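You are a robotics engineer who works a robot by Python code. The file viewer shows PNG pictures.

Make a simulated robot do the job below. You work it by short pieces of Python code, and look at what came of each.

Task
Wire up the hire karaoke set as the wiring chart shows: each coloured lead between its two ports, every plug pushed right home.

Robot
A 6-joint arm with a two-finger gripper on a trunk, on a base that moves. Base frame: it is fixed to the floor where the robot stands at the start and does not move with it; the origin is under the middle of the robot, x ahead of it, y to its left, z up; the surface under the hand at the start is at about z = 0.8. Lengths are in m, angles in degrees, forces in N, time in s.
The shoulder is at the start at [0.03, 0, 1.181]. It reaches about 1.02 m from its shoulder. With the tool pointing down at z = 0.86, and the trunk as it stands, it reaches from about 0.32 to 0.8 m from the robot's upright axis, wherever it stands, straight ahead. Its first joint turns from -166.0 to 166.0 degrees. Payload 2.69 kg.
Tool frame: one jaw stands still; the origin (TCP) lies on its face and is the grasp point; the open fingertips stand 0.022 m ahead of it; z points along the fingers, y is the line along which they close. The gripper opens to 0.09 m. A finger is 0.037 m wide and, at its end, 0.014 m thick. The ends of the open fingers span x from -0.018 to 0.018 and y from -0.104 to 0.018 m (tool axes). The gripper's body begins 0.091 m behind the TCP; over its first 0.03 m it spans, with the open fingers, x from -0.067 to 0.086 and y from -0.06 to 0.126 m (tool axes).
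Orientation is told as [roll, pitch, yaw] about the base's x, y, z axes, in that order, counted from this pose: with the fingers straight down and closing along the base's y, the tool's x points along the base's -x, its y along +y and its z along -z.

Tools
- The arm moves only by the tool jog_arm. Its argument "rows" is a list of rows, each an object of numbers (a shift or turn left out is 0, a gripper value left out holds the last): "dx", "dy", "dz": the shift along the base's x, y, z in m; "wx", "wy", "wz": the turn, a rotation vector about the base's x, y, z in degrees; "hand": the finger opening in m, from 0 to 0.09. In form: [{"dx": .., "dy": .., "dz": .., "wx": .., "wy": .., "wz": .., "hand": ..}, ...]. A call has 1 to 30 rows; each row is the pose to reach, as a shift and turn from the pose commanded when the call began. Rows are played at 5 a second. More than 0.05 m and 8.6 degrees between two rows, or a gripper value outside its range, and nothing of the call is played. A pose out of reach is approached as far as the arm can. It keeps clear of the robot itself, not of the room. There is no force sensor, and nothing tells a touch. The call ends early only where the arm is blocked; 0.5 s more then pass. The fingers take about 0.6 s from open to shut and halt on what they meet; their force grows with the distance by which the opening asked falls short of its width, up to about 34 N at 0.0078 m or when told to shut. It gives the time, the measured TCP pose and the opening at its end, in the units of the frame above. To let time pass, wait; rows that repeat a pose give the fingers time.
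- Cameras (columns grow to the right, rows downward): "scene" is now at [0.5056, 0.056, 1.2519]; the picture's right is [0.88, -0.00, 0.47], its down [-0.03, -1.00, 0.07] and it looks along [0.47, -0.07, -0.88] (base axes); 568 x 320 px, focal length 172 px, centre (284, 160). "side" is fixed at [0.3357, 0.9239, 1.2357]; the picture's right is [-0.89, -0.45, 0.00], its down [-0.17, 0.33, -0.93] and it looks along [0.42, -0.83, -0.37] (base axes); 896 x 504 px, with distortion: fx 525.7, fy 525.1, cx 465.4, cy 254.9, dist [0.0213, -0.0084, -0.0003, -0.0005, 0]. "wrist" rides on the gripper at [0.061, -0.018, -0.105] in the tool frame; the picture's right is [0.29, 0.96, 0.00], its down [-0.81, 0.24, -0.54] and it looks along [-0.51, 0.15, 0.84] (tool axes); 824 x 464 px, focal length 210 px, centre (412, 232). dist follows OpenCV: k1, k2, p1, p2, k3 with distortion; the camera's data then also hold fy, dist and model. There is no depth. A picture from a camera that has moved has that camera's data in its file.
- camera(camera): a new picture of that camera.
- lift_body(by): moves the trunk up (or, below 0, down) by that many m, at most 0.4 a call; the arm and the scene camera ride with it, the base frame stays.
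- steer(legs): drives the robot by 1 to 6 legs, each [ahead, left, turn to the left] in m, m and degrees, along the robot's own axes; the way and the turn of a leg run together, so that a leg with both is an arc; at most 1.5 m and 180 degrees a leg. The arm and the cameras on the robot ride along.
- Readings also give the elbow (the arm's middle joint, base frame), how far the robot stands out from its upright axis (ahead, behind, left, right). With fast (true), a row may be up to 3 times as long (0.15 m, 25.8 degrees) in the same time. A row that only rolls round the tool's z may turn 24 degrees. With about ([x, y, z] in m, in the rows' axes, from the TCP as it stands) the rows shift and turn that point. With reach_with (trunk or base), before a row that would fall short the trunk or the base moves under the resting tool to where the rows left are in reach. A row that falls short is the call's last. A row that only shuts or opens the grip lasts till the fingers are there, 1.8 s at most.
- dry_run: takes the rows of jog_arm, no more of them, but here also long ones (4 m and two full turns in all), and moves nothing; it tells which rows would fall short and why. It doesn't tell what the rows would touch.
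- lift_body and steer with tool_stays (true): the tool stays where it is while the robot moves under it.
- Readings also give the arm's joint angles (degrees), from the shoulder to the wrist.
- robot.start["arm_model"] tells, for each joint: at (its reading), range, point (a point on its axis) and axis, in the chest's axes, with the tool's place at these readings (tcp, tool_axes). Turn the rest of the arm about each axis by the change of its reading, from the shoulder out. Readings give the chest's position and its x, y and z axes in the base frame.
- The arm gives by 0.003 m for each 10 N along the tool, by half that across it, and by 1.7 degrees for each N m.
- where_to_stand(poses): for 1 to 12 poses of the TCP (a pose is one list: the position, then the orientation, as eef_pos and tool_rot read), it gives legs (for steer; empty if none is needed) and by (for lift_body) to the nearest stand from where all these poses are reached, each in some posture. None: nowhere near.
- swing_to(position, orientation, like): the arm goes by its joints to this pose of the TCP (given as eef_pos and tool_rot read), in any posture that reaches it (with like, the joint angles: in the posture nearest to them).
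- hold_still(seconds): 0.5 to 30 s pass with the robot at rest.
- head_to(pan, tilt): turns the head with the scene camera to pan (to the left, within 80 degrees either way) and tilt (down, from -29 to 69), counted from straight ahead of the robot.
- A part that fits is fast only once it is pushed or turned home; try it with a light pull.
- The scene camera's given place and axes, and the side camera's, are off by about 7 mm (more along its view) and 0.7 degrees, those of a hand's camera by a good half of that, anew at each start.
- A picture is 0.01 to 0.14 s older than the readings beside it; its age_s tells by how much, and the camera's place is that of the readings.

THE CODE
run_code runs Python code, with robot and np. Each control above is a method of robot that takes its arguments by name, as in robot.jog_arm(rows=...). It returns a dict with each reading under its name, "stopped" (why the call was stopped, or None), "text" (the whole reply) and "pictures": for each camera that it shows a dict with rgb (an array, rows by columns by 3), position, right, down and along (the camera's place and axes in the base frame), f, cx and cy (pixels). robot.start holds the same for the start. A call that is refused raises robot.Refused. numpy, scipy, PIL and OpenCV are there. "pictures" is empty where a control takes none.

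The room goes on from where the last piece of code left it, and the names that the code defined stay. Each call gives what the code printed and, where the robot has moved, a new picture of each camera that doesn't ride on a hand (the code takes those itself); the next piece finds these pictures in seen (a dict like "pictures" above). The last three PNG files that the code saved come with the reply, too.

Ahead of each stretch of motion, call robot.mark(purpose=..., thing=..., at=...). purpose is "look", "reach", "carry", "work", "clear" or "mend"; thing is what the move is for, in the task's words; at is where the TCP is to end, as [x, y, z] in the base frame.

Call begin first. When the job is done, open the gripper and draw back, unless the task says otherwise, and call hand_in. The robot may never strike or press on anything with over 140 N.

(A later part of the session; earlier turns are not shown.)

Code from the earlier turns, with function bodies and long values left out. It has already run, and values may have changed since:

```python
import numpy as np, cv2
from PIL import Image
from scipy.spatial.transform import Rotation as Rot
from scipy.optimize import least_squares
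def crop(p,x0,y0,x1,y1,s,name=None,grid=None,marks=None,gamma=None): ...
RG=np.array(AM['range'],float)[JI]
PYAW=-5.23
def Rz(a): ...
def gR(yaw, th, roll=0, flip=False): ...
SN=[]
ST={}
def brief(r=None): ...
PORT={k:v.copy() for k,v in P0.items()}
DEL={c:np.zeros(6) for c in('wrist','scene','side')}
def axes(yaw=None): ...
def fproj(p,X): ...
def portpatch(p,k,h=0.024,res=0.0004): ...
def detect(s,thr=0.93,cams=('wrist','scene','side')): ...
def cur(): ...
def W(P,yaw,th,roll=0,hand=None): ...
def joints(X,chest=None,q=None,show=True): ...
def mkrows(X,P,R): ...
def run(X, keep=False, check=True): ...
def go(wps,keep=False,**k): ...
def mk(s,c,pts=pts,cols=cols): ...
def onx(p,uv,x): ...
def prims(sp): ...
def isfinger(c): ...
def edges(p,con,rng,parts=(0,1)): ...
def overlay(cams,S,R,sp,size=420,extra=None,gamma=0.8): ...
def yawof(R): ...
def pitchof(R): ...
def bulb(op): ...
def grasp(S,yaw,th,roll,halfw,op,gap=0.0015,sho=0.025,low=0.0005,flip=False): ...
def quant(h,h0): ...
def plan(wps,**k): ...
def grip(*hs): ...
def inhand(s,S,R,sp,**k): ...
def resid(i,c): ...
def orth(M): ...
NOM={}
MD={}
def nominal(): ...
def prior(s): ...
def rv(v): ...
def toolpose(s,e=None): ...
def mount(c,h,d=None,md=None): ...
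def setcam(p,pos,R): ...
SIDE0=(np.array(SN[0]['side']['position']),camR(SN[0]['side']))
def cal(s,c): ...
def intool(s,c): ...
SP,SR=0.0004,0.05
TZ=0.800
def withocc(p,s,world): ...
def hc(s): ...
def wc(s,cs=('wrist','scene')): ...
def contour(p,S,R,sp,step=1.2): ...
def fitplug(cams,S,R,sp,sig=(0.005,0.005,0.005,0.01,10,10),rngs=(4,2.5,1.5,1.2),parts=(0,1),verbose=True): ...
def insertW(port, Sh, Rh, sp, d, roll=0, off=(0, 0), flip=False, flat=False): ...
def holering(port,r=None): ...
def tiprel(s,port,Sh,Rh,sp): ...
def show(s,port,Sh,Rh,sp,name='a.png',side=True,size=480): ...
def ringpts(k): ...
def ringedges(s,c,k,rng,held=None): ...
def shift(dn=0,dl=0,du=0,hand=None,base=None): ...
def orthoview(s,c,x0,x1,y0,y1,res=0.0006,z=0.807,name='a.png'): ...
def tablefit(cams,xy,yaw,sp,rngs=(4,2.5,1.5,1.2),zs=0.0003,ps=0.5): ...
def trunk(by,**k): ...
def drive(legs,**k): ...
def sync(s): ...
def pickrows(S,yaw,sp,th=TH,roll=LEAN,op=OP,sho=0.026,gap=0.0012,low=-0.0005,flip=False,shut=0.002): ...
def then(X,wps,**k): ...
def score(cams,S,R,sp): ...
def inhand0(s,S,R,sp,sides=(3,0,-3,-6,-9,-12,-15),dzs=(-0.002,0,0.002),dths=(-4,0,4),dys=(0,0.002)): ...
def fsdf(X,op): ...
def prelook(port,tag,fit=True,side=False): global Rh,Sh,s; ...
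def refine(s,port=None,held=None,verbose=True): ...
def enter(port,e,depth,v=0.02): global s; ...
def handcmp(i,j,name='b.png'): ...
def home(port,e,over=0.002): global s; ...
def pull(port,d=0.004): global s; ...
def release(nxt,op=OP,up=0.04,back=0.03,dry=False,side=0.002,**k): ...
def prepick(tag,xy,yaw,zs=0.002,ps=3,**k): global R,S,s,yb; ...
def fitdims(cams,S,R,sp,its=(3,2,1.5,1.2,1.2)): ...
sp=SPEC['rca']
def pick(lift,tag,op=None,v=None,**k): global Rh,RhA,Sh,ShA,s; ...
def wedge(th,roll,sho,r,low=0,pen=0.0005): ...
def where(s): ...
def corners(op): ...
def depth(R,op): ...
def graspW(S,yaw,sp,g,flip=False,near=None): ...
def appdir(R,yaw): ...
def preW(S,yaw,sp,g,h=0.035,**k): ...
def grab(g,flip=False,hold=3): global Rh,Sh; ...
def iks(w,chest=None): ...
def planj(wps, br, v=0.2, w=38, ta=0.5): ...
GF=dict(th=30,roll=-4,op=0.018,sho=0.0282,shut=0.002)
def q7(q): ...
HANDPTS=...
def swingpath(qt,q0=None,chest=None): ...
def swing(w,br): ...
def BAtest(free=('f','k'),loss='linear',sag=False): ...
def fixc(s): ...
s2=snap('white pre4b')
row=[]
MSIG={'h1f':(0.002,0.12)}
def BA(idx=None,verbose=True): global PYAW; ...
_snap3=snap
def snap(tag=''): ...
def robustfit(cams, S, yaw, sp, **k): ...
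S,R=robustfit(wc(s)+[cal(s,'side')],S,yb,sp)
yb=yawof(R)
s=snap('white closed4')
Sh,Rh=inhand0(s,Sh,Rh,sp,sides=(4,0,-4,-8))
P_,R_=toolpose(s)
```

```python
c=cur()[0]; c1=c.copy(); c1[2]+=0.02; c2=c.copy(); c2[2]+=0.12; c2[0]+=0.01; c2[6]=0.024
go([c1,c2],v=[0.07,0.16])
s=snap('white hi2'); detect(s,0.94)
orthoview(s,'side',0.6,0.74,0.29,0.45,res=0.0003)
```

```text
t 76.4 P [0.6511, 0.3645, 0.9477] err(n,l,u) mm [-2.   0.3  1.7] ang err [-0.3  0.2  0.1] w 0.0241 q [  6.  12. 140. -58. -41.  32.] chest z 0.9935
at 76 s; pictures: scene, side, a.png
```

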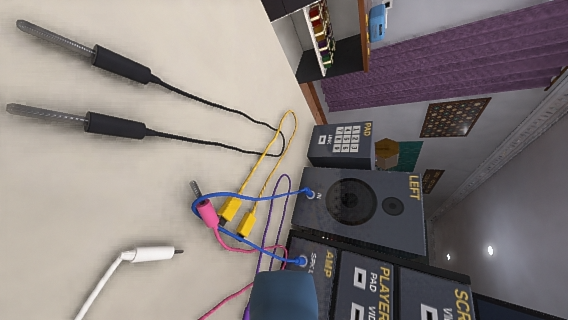

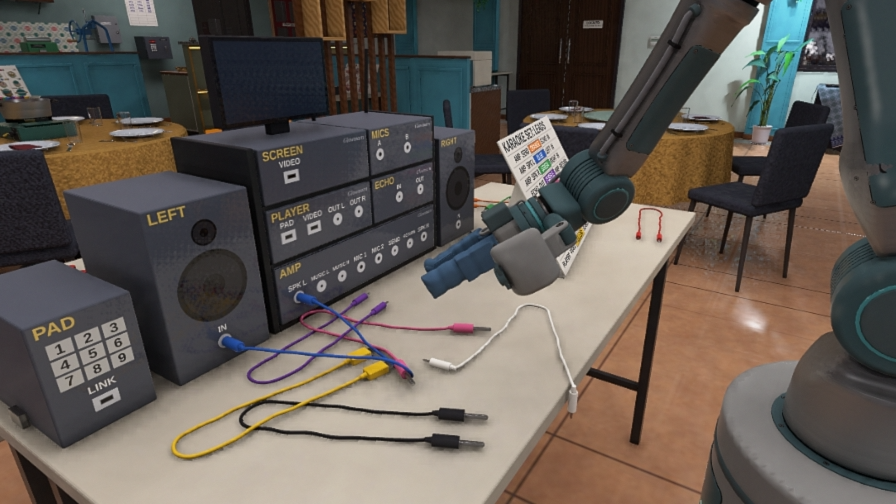

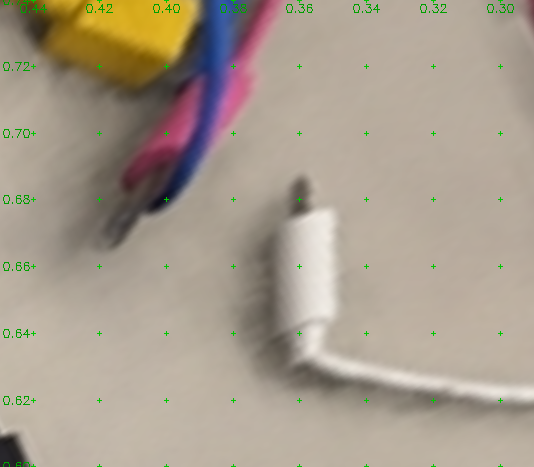

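```python
S,R=robustfit(wc(s,('scene',))+[cal(s,'side')],(0.675,0.359),2,sp); yb=yawof(R)
def depth(R,op):
    b=bulb(op); fx=max(-(R@np.array([x,0,0.022]))[2] for x in(-0.018,0.018)); mv=max(-(R@np.array([x,b[0],b[1]]))[2] for x in(-0.015,0.015))+0.0107
    return fx,mv
def appdir(R,yaw):
    a,l,u=axes(yaw); y=R[:,1]; d=u-y*(u@y); return d/np.linalg.norm(d)
GR_=dict(th=90.5,roll=-22,op=0.0158,sho=0.0235,mid=0.0115,shut=0.005,press=0.003)
g=GR_; pre=preW(S,yb,sp,g,h=0.035); pre[6]=0.024; hi=pre.copy(); hi[2]+=0.07; print(pre,iks(hi),depth(gR(0,90.5,-22),0.0158),depth(gR(0,90.5,-22),0.0105))
swingpath([z for z in iks(hi) if z[4]>0][0])
robot.mark(purpose='mend',thing='white lead: grip its plug square-on after the misses',at=graspW(S,yb,sp,g)[1][:3].tolist())
swing(hi,1)
go([pre],v=0.15)
def prepick(tag,xy,yaw,side=False,**k):
    global s,S,R,yb
    s=snap(tag); detect(s,0.94); refine(s,verbose=False); cs=wc(s)+([cal(s,'side')] if side else []); S,R=robustfit(cs,xy,yaw,sp,zs=k.get('zs',0.002),ps=k.get('ps',2)); yb=yawof(R); yb+=360*round((yaw-yb)/360)
    Image.fromarray(overlay(cs,S,R,sp,400,gamma=0.8)).save('a.png')
prepick('white pre5',S,yb)
```

```text
plug [0.6717 0.3598 0.8069] yaw 1.7 pitch -0.3 scores [23.2, 23.2, 23.1, 23.1, 23.1]
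[  0.6486   0.347    0.8566   1.6881  90.5    -22.       0.024 ] [array([  3.0684,  22.704 , 106.4717,  26.6464,  56.2394, -20.7141]), array([   3.0912,   22.7024,  106.4714, -153.3584,  -56.2542,  159.264 ])] (np.float64(0.020542907956193554), np.float64(0.02386813668766023)) (np.float64(0.020542907956193554), np.float64(0.02118953214846532))
[[ 0.649  0.684  0.702  0.705  0.698  0.685  0.67   0.657  0.649]
 [ 0.364  0.316  0.274  0.244  0.232  0.238  0.261  0.3    0.347]
 [ 0.95   0.938  0.927  0.915  0.903  0.895  0.894  0.903  0.927]
 [ 0.923  0.91   0.898  0.886  0.875  0.868  0.868  0.88   0.899]
 [-0.243 -0.206 -0.188 -0.185 -0.194 -0.21  -0.225 -0.225 -0.222]]
t 79.2 P [0.6495, 0.3469, 0.9262] rot [21.7, 0.6, 2.0] w 0.0241 q [3.0, 22.0, 0.0, 106.9, 26.2, 56.4, -20.5] base [0.1144, 0.2824, -0.0] chest z 0.9935 stopped None
t 80.7 P [0.6464, 0.347, 0.8577] err(n,l,u) mm [-2.2 -0.2  1.1] ang err [-0.3 -0.2  0. ] w 0.0241 q [  3.  28. 111.  30.  48. -26.] chest z 0.9935
 plug [0.6733 0.3587 0.8078] yaw 1.3 pitch 0.2 scores [27.2, 27.2, 27.2, 21.9, 17.0]
at 81 s; pictures: scene, side, a.png
```

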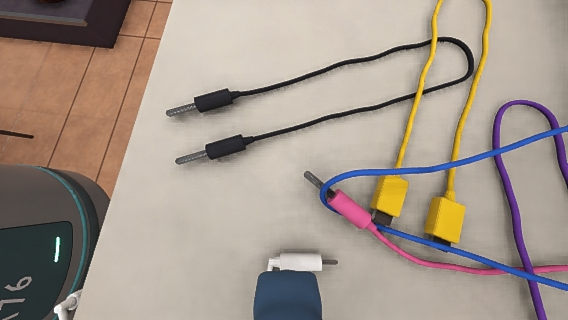

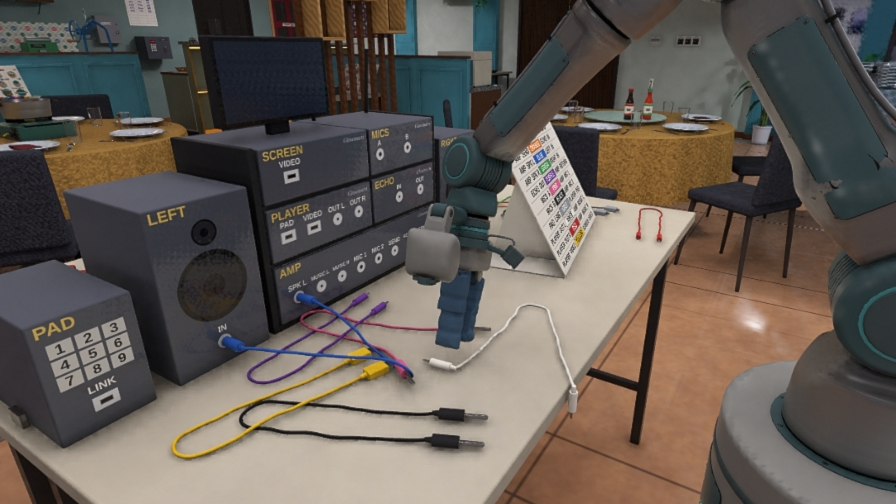

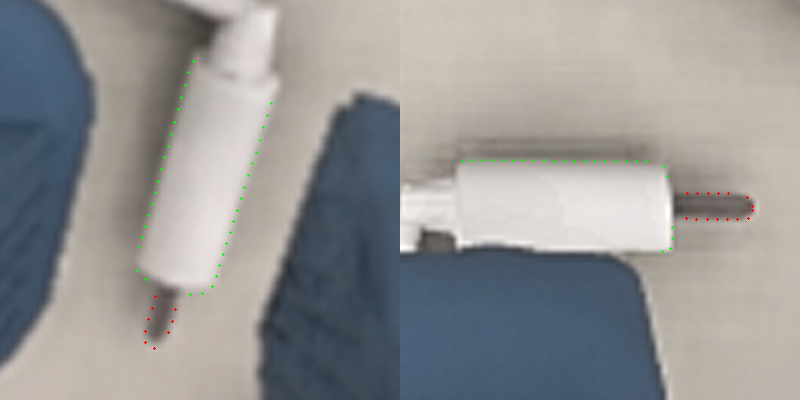

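```python
sync(s); A,G,R_=graspW(S,yb,sp,g,near=ST['yaw']); A0=A.copy(); A0[:3]+=appdir(R_,yb)*0.016
X=plan([A0,A],v=[0.07,0.035],w=25,ta=0.3); X[:,6]=g['op']
q=G.copy(); q[6]=g['mid']; h=A*0.5+q*0.5; h[6]=g['mid']
run(np.vstack([X,h,q,q]),keep=True); print(A[:3],G[:3])
s=snap('white mid5'); where(s)
Sh=R_.T@(S-toolpose(s)[0]); Sh[1]=-0.0065; Rh=R_.T@Rz(yb)
Sh,Rh=inhand0(s,Sh,Rh,sp,sides=(3,0,-3),dths=(0,)); im1=overlay(hc(s),Sh,Rh,sp,380)
grip(g['shut'],g['shut'])
s=snap('white closed5'); where(s); Sh,Rh=inhand0(s,Sh,Rh,sp,sides=(3,0,-3),dths=(0,))
Image.fromarray(np.hstack([im1,overlay(hc(s),Sh,Rh,sp,380)])).save('a.png')
```

```text
t 82.5 P [0.6516, 0.3604, 0.8201] err(n,l,u) mm [ 1.9 -0.5  2.6] ang err [ 0.2 -0.1  0.2] w 0.0111 q [  2.  32. 111.  33.  44. -28.] chest z 0.9937
[0.6497 0.3595 0.8242] [0.6497 0.3611 0.8175]
 tool [0.6516 0.3606 0.8203] cmd [0.6497 0.3611 0.8175] par [  1.5  90.3 -22. ] w 0.0111
 scores [21.4, 16.4, 12.0]
 fit n [(41, 14), (0, 34)] med res 0.13 sig [0.15 0.06 0.1 ] [0.  0.5 0.3]
 in hand S [-21.8  -6.9  11.2] theta 90.2 side -1.0 tip [-35.   -7.1  11.1]
t 83.3 P [0.6517, 0.3603, 0.8201] rot [22.3, 0.5, 1.5] w 0.0079 q [1.6, 32.0, 0.0, 110.7, 32.9, 43.9, -28.2] base [0.1144, 0.2824, -0.0] chest z 0.9936 stopped None
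 tool [0.6516 0.3607 0.8205] cmd [0.6497 0.3611 0.8175] par [  1.3  90.5 -22.2] w 0.0079
 scores [24.2, 24.2, 23.9]
 fit n [(37, 14), (0, 33)] med res 0.13 sig [0.17 0.06 0.1 ] [0.  0.5 0.3]
 in hand S [-21.2  -5.4  10.8] theta 89.6 side 0.0 tip [-34.4  -5.4  10.9]
at 83 s; pictures: scene, side, a.png
```

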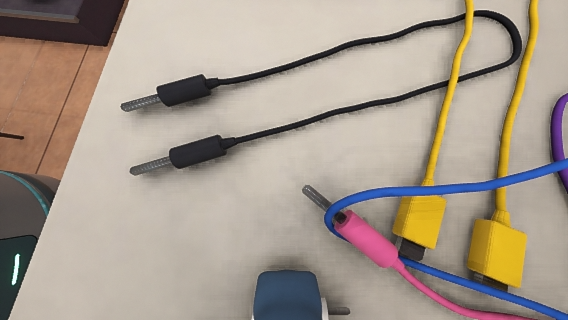

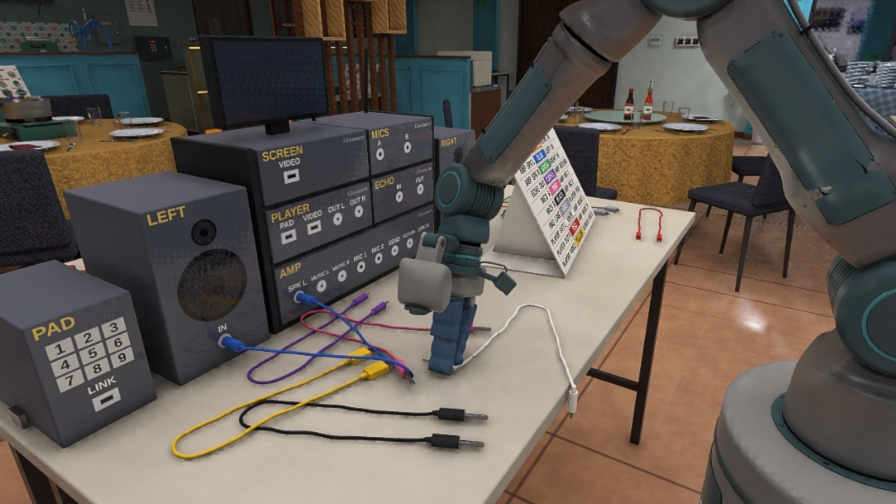

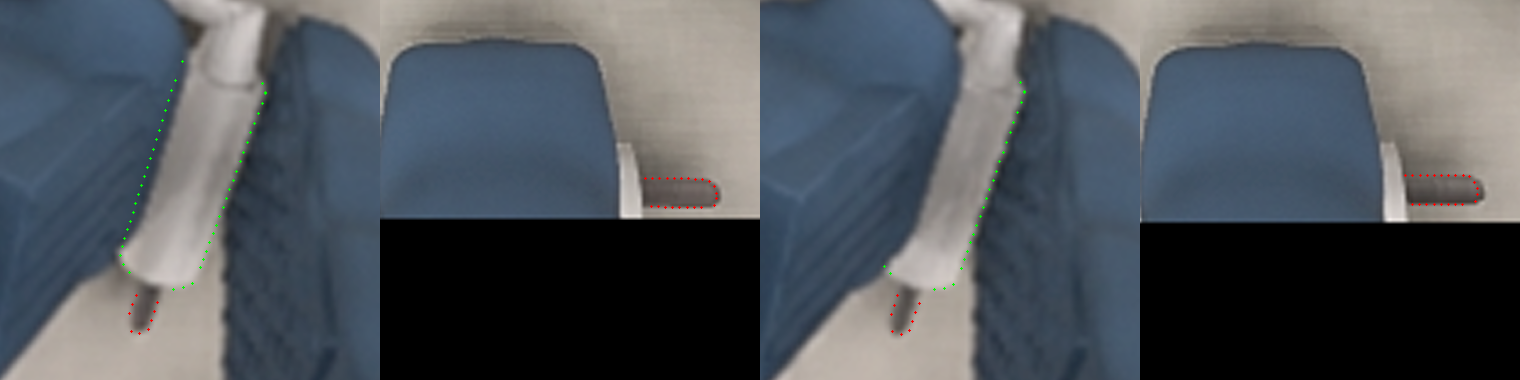

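```python
grip(0.0018,0.0018)
c=cur()[0]; c[6]=0.0018; c1=c.copy(); c1[2]+=0.02
go([c1,W([0.62,0.31,0.90],10,90,-5)],v=[0.07,0.15])
s=snap('white lifted5'); detect(s,0.94); Sh,Rh=inhand(s,Sh,Rh,sp); show(s,None,Sh,Rh,sp,side=False,size=380)
```

```text
t 84.2 P [0.6516, 0.3603, 0.82] rot [22.3, 0.4, 1.3] w 0.0079 q [1.7, 31.9, 0.0, 110.9, 33.2, 43.7, -28.5] base [0.1144, 0.2824, -0.0] chest z 0.9936 stopped None
t 85.9 P [0.6213, 0.3114, 0.9008] err(n,l,u) mm [1.2 1.5 0.8] ang err [ 0.2 -0.1 -0.3] w 0.0079 q [ -0.  20. 113.   7.  48. -14.] chest z 0.9935
 fit n [(8, 15), (0, 31)] med res 0.25 sig [0.21 0.1  0.14] [0.  0.8 0.7]
 in hand S [-21.6  -4.9  11. ] theta 87.4 side -4.5 tip [-34.8  -5.9  11.6]
at 86 s; pictures: scene, side, a.png
```

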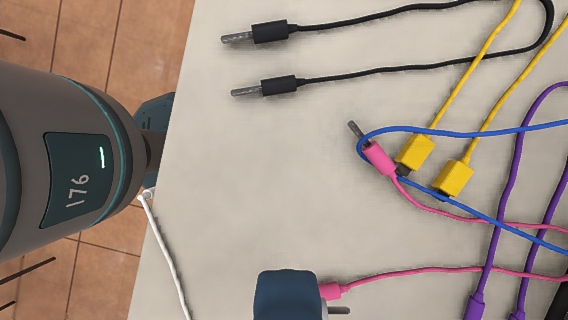

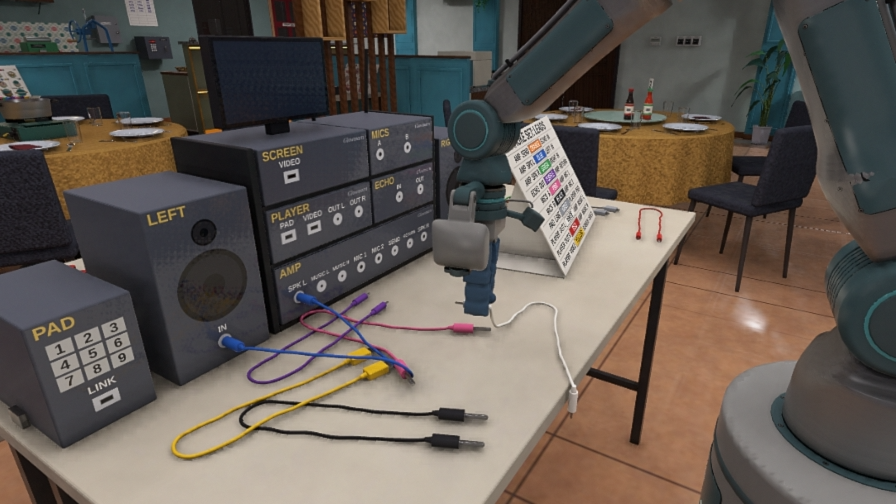

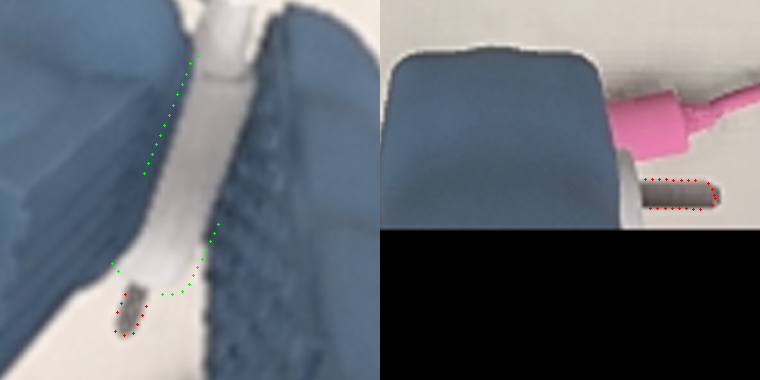

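```python
robot.mark(purpose='mend',thing='white lead: draw its hanging end back onto the table',at=[0.63,0.32,1.345])
X=plan([W([0.58,0.32,1.20],20,68,0),W([0.63,0.32,1.345],25,55,0)],v=[0.2,0.12]); joints(X); run(X)
s=snap('white high')
crop(s['side'],380,150,680,450,3,'a.png');
```

```text
rows 17 ok True qmin [ -1.  -9.  79.   6.  48. -28.] qmax [  4.  20. 113.  16.  75. -14.] step [1. 5. 4. 1. 3. 1.] end [  4.  -4.  79.  16.  75. -28.] err 0.0
t 89.7 P [0.6306, 0.3178, 1.3435] err(n,l,u) mm [ 0.8 -2.1 -1.5] ang err [-0.   0.2 -0.1] w 0.0079 q [  4.  -4.  79.  16.  75. -28.] chest z 0.9924
at 91 s; pictures: scene, side, a.png
```

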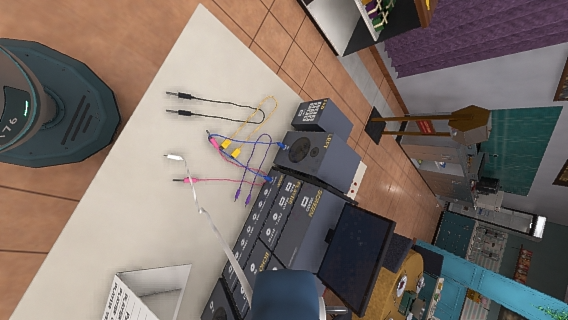

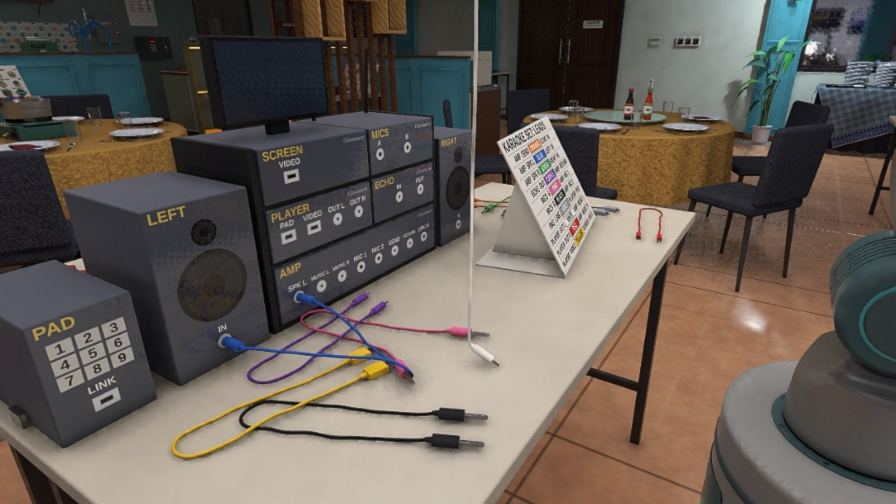

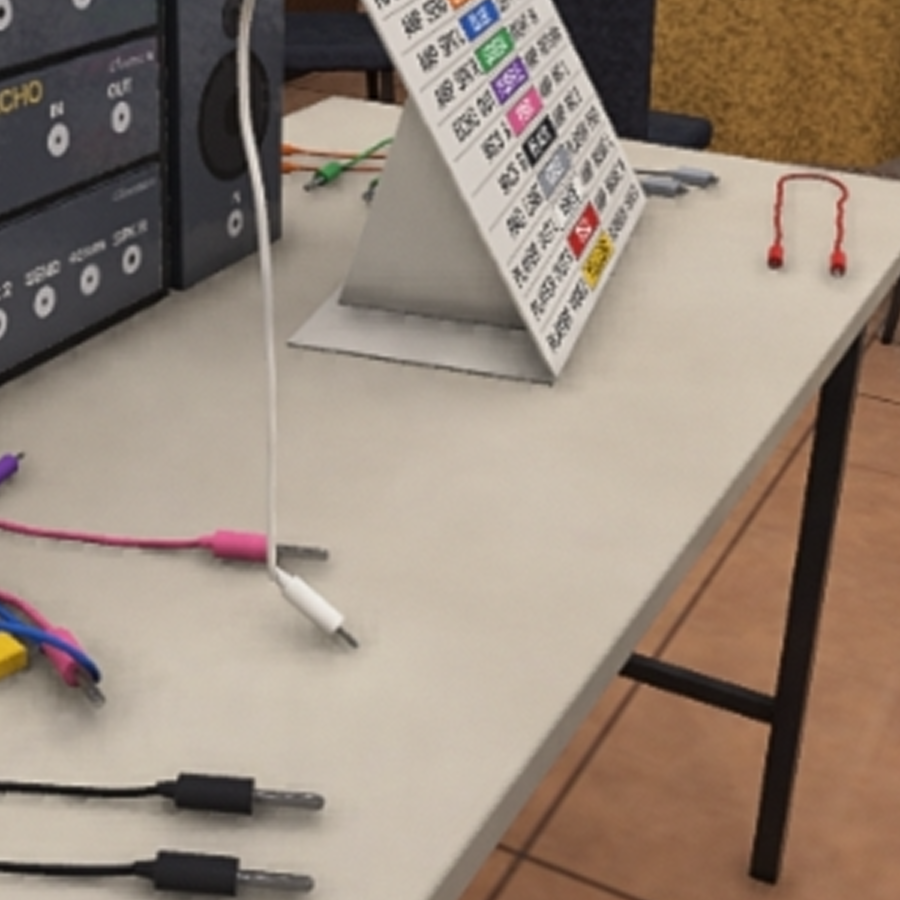

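```python
robot.mark(purpose='mend',thing='white lead: lay it back on the table',at=[0.625,0.315,0.826])
X=plan([W([0.545,0.21,1.305],25,58,0),W([0.54,0.09,1.14],35,72,0),W([0.60,0.06,1.03],60,85,-5),W([0.615,0.20,0.915],85,90,-10),W([0.622,0.30,0.845],88,90,-12),W([0.622,0.315,0.825],88,90,-12)],v=[0.15,0.2,0.18,0.18,0.15,0.06]); ok,Q=joints(X); print(Q[::3].round(0))
```

```text
rows 27 ok True qmin [ -3. -11.  79.  -1.  53. -94.] qmax [ 34.  33. 106.  24.  79. -28.] step [5. 5. 3. 4. 2. 6.] end [ -3.  33. 106.   1.  53. -86.] err 0.0
[[  4.  -4.  79.  16.  75. -28.]
 [ 11.  -7.  84.  19.  76. -36.]
 [ 24. -11.  92.  24.  79. -49.]
 [ 32.  -6.  98.  21.  77. -65.]
 [ 34.   5.  99.  15.  74. -79.]
 [ 27.  18.  95.   5.  72. -90.]
 [ 16.  21. 102.   1.  66. -93.]
 [  6.  26. 105.  -0.  60. -92.]
 [ -1.  31. 106.   1.  55. -87.]
 [ -3.  33. 106.   1.  53. -86.]]
at 91 s; pictures: none, as the robot has not moved
```

```python
run(X)
robot.mark(purpose='clear',thing='white lead',at=[0.66,0.30,0.93])
X0=np.array([shift(0,0,0,hand=0.018),shift(0,0,0,hand=0.018)]); ST['hand']=0.018
c=cur()[0]; c1=c.copy(); c1[:3]+=[-0.001,0,0.02]
X=plan([c1,W([0.66,0.28,0.94],45,90,-5,0.024)],v=[0.08,0.18]); run(np.vstack([X0,X]))
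s=snap('white down'); detect(s,0.94)
orthoview(s,'side',0.44,0.96,-0.05,0.7);
```

```text
t 98.5 P [0.6221, 0.3142, 0.8269] err(n,l,u) mm [ 0.2 -0.8  1.9] ang err [-0.  -0.3  0. ] w 0.0079 q [ -3.  32. 107.   2.  53. -86.] chest z 0.9934
t 101.4 P [0.6596, 0.281, 0.94] err(n,l,u) mm [-0.5  1.   0. ] ang err [0.3 0.3 0.3] w 0.024 q [  2.  22. 101.   4.  60. -49.] chest z 0.9934
at 101 s; pictures: scene, side, a.png
```

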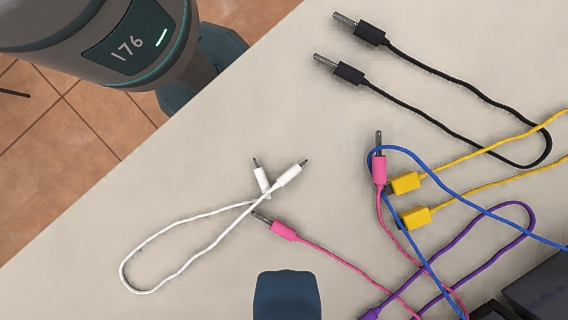

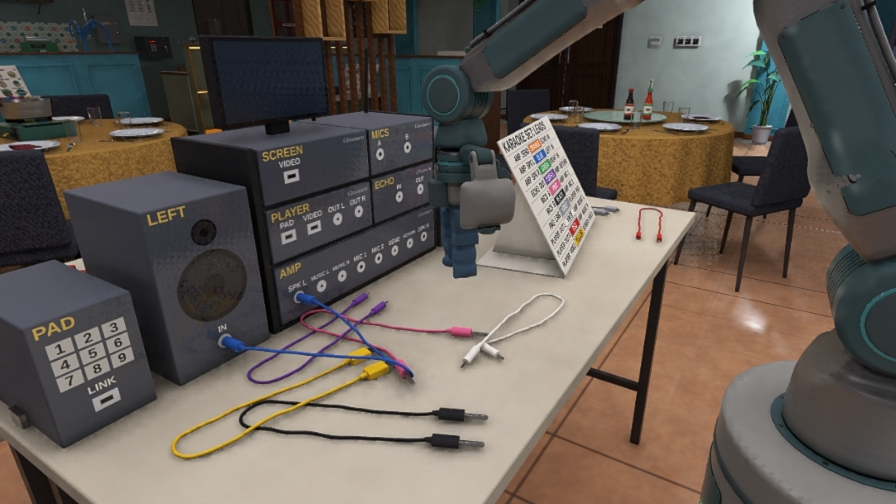

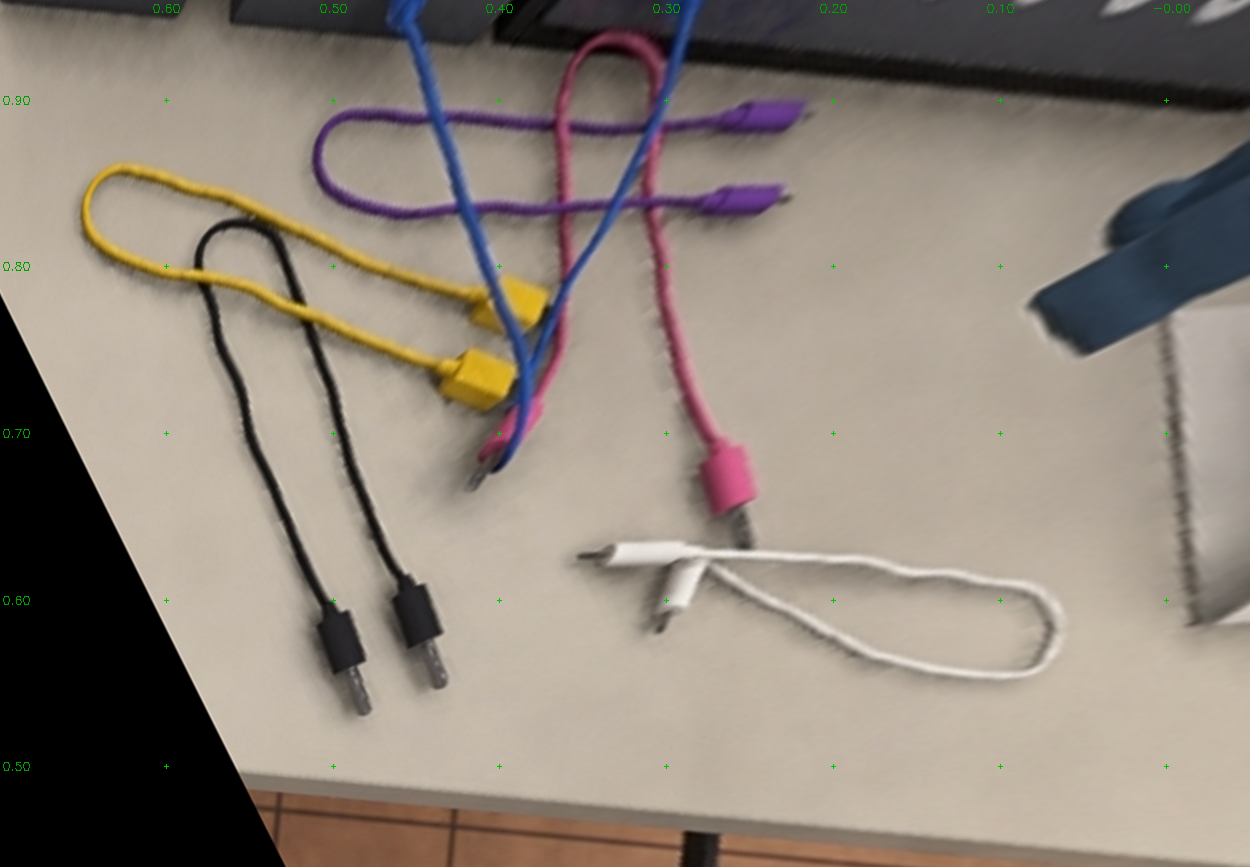

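```python
ims=[crop(SN[0]['side'],465,180,525,230,8,grid=10,gamma=0.8),crop(SN[14]['scene'],508,230,568,320,4.445,grid=10,gamma=0.8)[:400],crop(SN[4]['wrist'],280,325,340,375,8,grid=10,gamma=0.8)]
Image.fromarray(np.hstack([i[:400] for i in ims])).save('a.png')
Image.fromarray(np.hstack([crop(SN[13]['scene'],340,160,568,320,3.5,grid=20),crop(SN[14]['scene'],340,160,568,320,3.5,grid=20)])).save('b.png')
crop(SN[0]['side'],465,105,605,285,5,'c.png',grid=10);
```

```text
at 101 s; pictures: a.png, b.png, c.png
```

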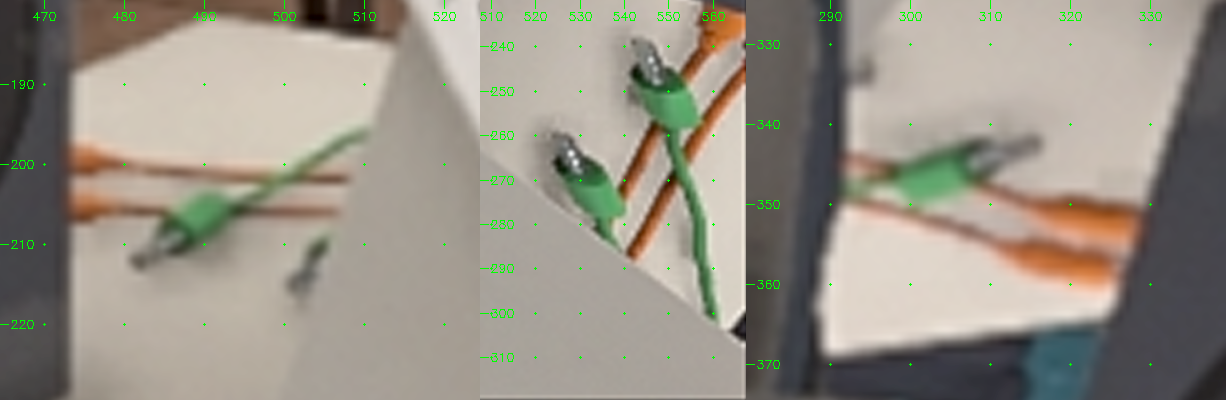

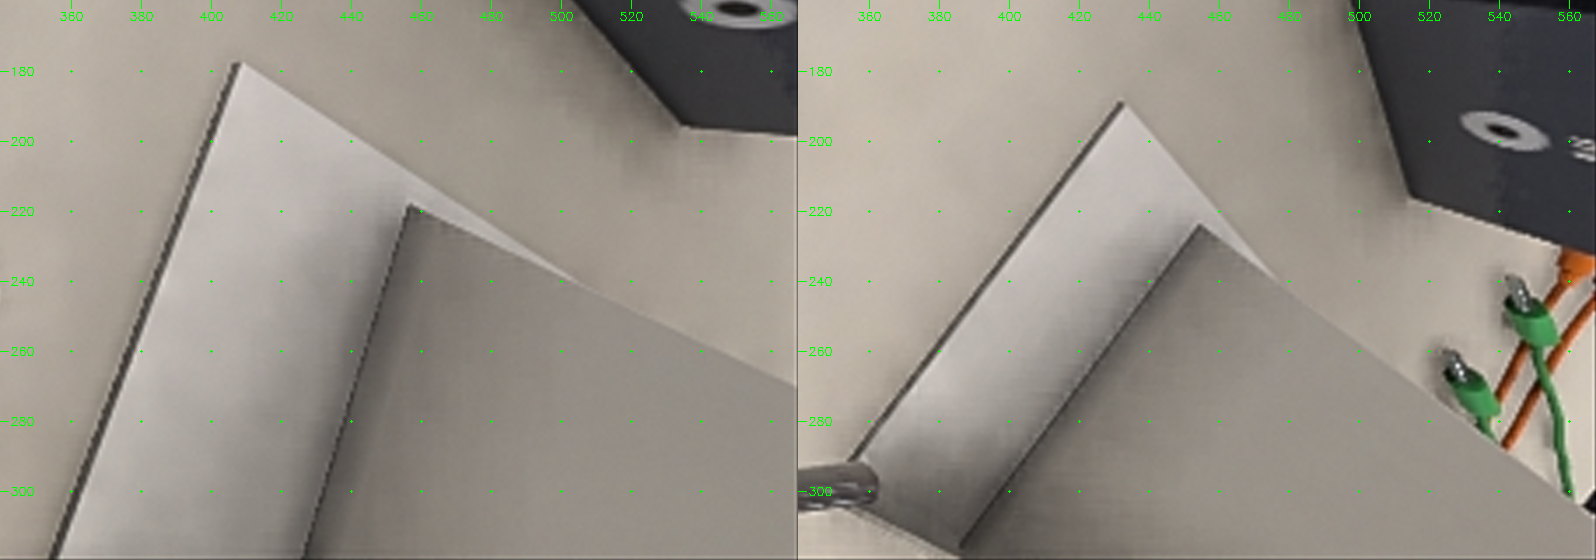

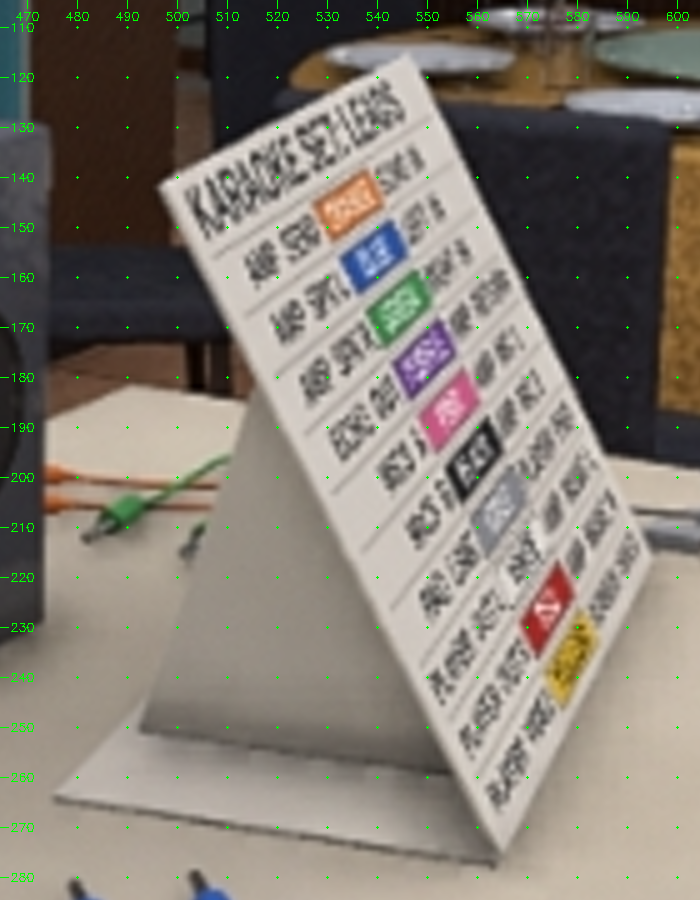

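```python
import inspect, time
s=snap('reorient'); brief()
Image.fromarray(s['side']['rgb']).resize((1344,756),Image.LANCZOS).save('sd.png'); Image.fromarray(s['wrist']['rgb']).resize((1236,696),Image.LANCZOS).save('w.png'); Image.fromarray(s['scene']['rgb']).resize((1136,640),Image.LANCZOS).save('sc.png')
print([(i,x['tag']) for i,x in enumerate(SN)])
print(HANDPTS); print(RG)
```

```text
t 101.4 P [0.6596, 0.281, 0.94] rot [4.7, 0.3, 45.3] w 0.024 q [1.8, 22.4, 0.0, 101.3, 3.5, 59.8, -48.8] base [0.1144, 0.2824, -0.0] chest z 0.9934 stopped None
[(0, 'start'), (1, 'head0'), (2, 'steer1'), (3, 'lift1'), (4, 'blue pre'), (5, 'blue at'), (6, 'blue closed'), (7, 'blue lifted'), (8, 'blue SPKL pre'), (9, 'blue SPKL in5'), (10, 'blue SPKL home'), (11, 'blue SPKL pull'), (12, 'blue2 high'), (13, 'blue2 pre'), (14, 'blue2 lifted'), (15, 'blue2 LIN pre'), (16, 'LIN in'), (17, 'LIN home'), (18, 'LIN pull'), (19, 'LIN pull'), (20, 'white pre'), (21, 'white lifted'), (22, 'white pre2'), (23, 'white closed'), (24, 'white probe'), (25, 'white pre3'), (26, 'white closed3'), (27, 'white hi'), (28, 'white pre4'), (29, 'white pre4b'), (30, 'white closed4'), (31, 'white hi2'), (32, 'white pre5'), (33, 'white mid5'), (34, 'white closed5'), (35, 'white lifted5'), (36, 'white high'), (37, 'white down'), (38, 'reorient')]
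[[-0.0185  0.      0.022 ]
 [-0.0185  0.018   0.015 ]
 [-0.0185 -0.04    0.014 ]
 [ 0.0185  0.      0.022 ]
 [ 0.0185  0.018   0.015 ]
 [ 0.0185 -0.04    0.014 ]
 [ 0.087  -0.035  -0.116 ]
 [ 0.087   0.     -0.116 ]
 [ 0.074  -0.035  -0.097 ]
 [ 0.074   0.     -0.097 ]
 [-0.04    0.065  -0.066 ]
 [-0.04    0.065  -0.14  ]
 [-0.04    0.128  -0.066 ]
 [-0.04    0.128  -0.14  ]
 [ 0.04    0.065  -0.066 ]
 [ 0.04    0.065  -0.14  ]
 [ 0.04    0.128  -0.066 ]
 [ 0.04    0.128  -0.14  ]
 [-0.05   -0.025  -0.095 ]
 [-0.05   -0.025  -0.145 ]
 [-0.05    0.025  -0.095 ]
 [-0.05    0.025  -0.145 ]
 [-0.028  -0.062  -0.075 ]
 [-0.028  -0.062  -0.15  ]
 [ 0.028  -0.062  -0.075 ]
 [ 0.028  -0.062  -0.15  ]]
[[-164.  164.]
 [ -84.  118.]
 [   2.  147.]
 [-164.  164.]
 [-115.  115.]
 [-172.  172.]]
at 101 s; pictures: sd.png, w.png, sc.png
```

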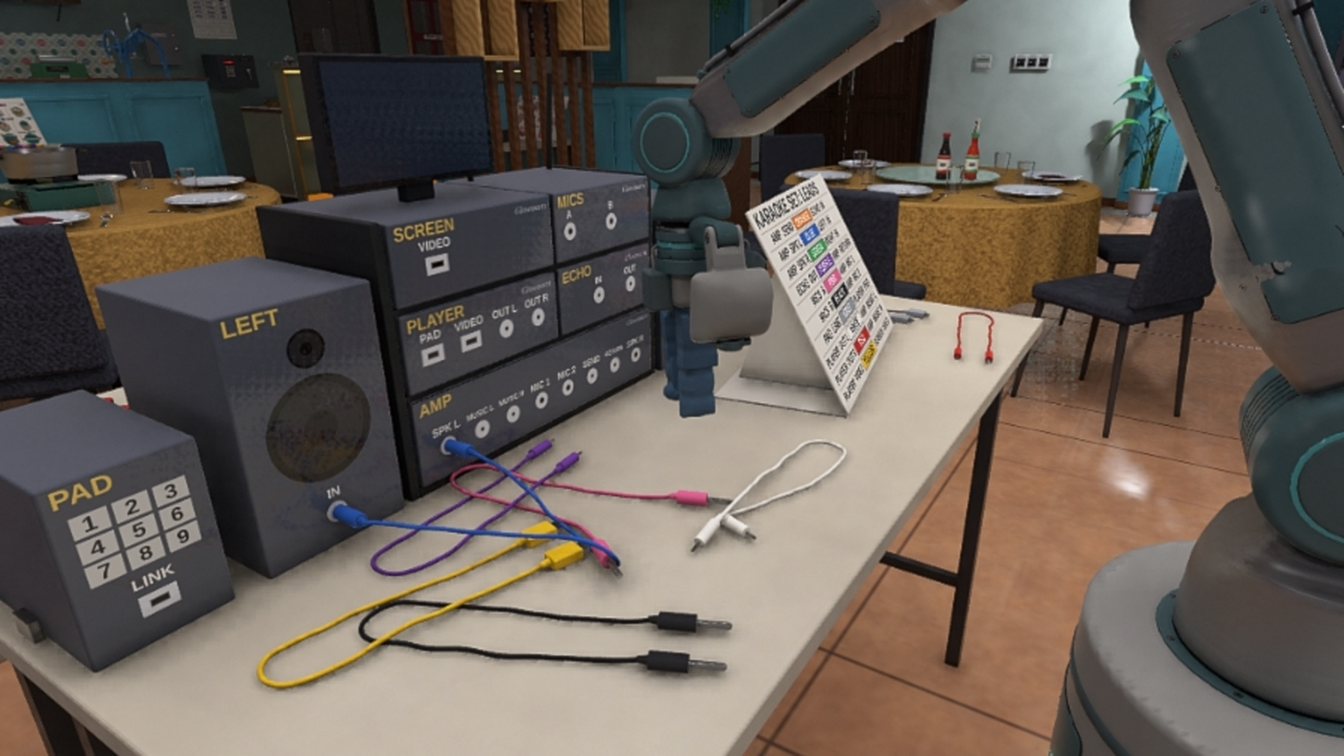

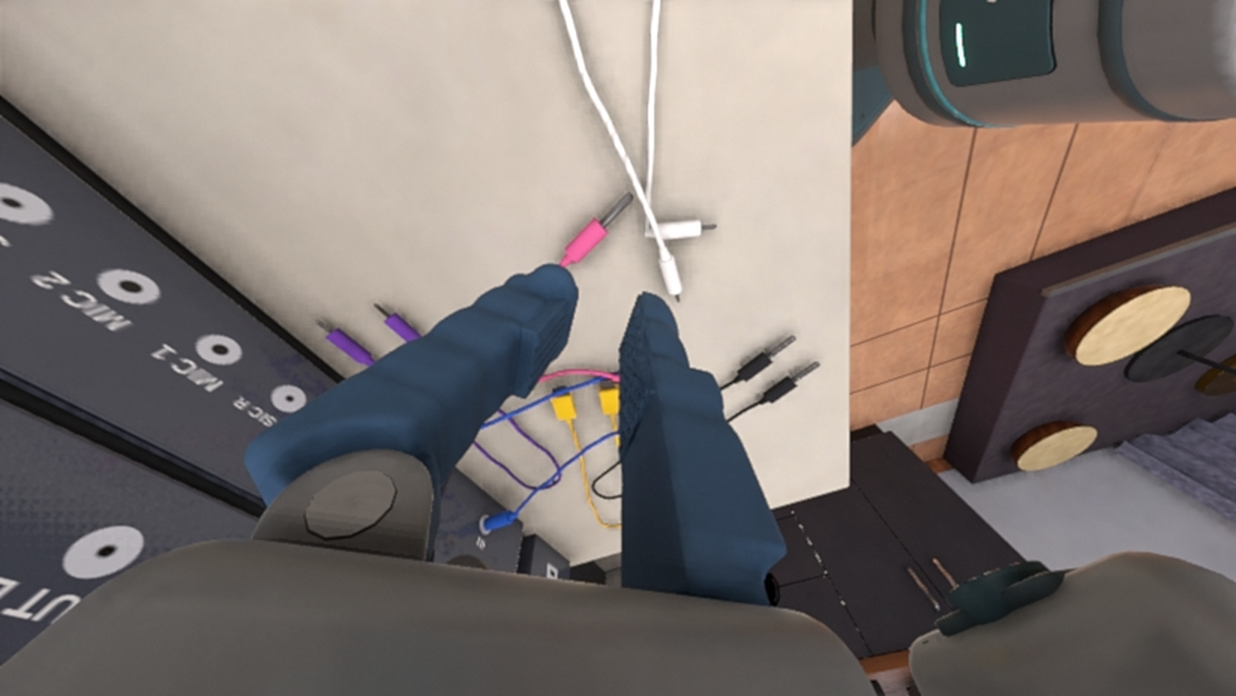

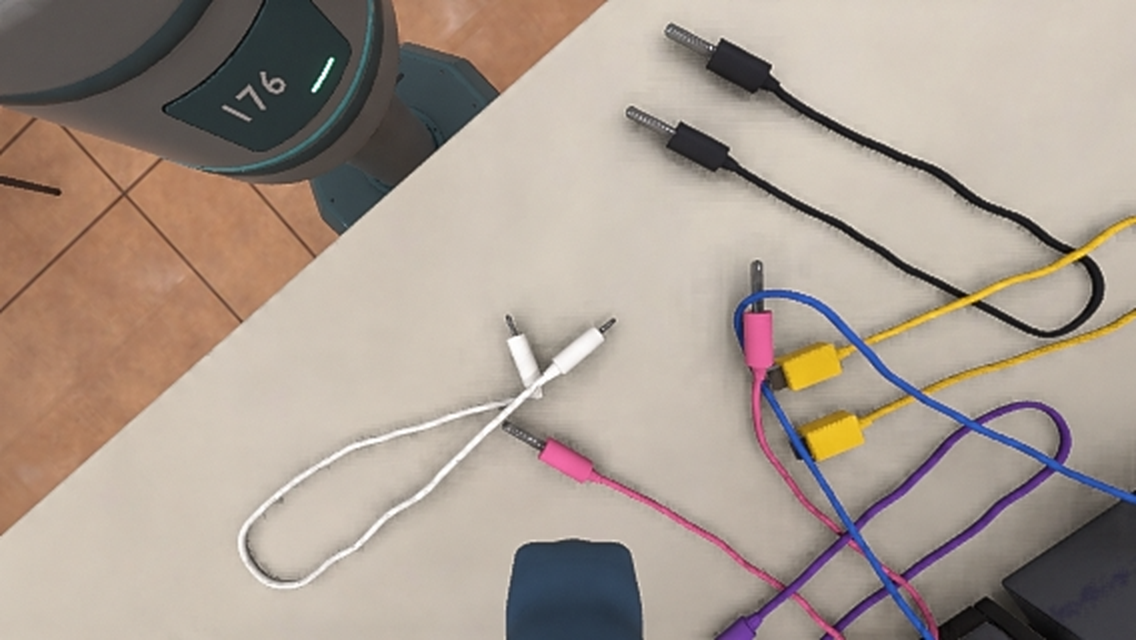

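```python
for i in (0,1,2,3):
    print(i,SN[i]['P'],SN[i]['head'],SN[i]['r']['robot x, y, heading'])
Image.fromarray(SN[0]['wrist']['rgb']).resize((1648,928),Image.LANCZOS).save('w.png')
Image.fromarray(SN[2]['wrist']['rgb']).resize((1648,928),Image.LANCZOS).save('a.png')
Image.fromarray(np.vstack([cv2.resize(SN[i]['scene']['rgb'],None,fx=2,fy=2,interpolation=cv2.INTER_CUBIC) for i in (1,2)])).save('sc.png')
print(NOM, MD, DEL)
```

```text
0 [ 0.4582 -0.0519  1.1765] h0 [-0.0002, 0.0032, -0.0]
1 [ 0.4584 -0.0521  1.1764] h1 [-0.0002, 0.0032, -0.0]
2 [0.5758 0.2345 1.1765] h1 [0.1146, 0.2827, -0.0]
3 [0.5751 0.233  1.0584] h1 [0.1144, 0.2824, -0.0]
{'wrist': (array([ 0.0617, -0.0183, -0.1057]), array([[ 0.2883, -0.8089, -0.5125],
       [ 0.9575,  0.2437,  0.1541],
       [ 0.0003, -0.5351,  0.8448]])), 'h0': (array([-0.0474,  0.1079, -0.0754]), array([[-0.8831,  0.0347, -0.4679],
       [-0.0004, -0.9973, -0.0734],
       [-0.4692, -0.0647,  0.8807]])), 'h1': (array([-0.0002,  0.0973, -0.0622]), array([[-1.    ,  0.0004, -0.0001],
       [-0.0004, -0.9849, -0.1732],
       [-0.0002, -0.1732,  0.9849]])), 'h1f': (array([-0.0002,  0.0973, -0.0622]), array([[-1.    ,  0.0004, -0.0001],
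       [-0.0004, -0.9849, -0.1732],
       [-0.0002, -0.1732,  0.9849]]))} {'h0': array([ 0.0002,  0.    ,  0.0001, -0.0005, -0.0003,  0.0002]), 'h1': array([-0.0003,  0.0001, -0.0001,  0.001 , -0.0004, -0.0001]), 'h1f': array([ 0.0007, -0.0016, -0.0003, -0.0015,  0.0016, -0.0002])} {'wrist': array([-0.0033, -0.0015, -0.0062, -0.0005, -0.0068,  0.004 ]), 'scene': array([-0.0016,  0.0022, -0.0057, -0.0137,  0.0012, -0.0018]), 'side': array([ 0.    , -0.0043, -0.0036,  0.0005,  0.002 , -0.0019])}
at 101 s; pictures: w.png, a.png, sc.png
```

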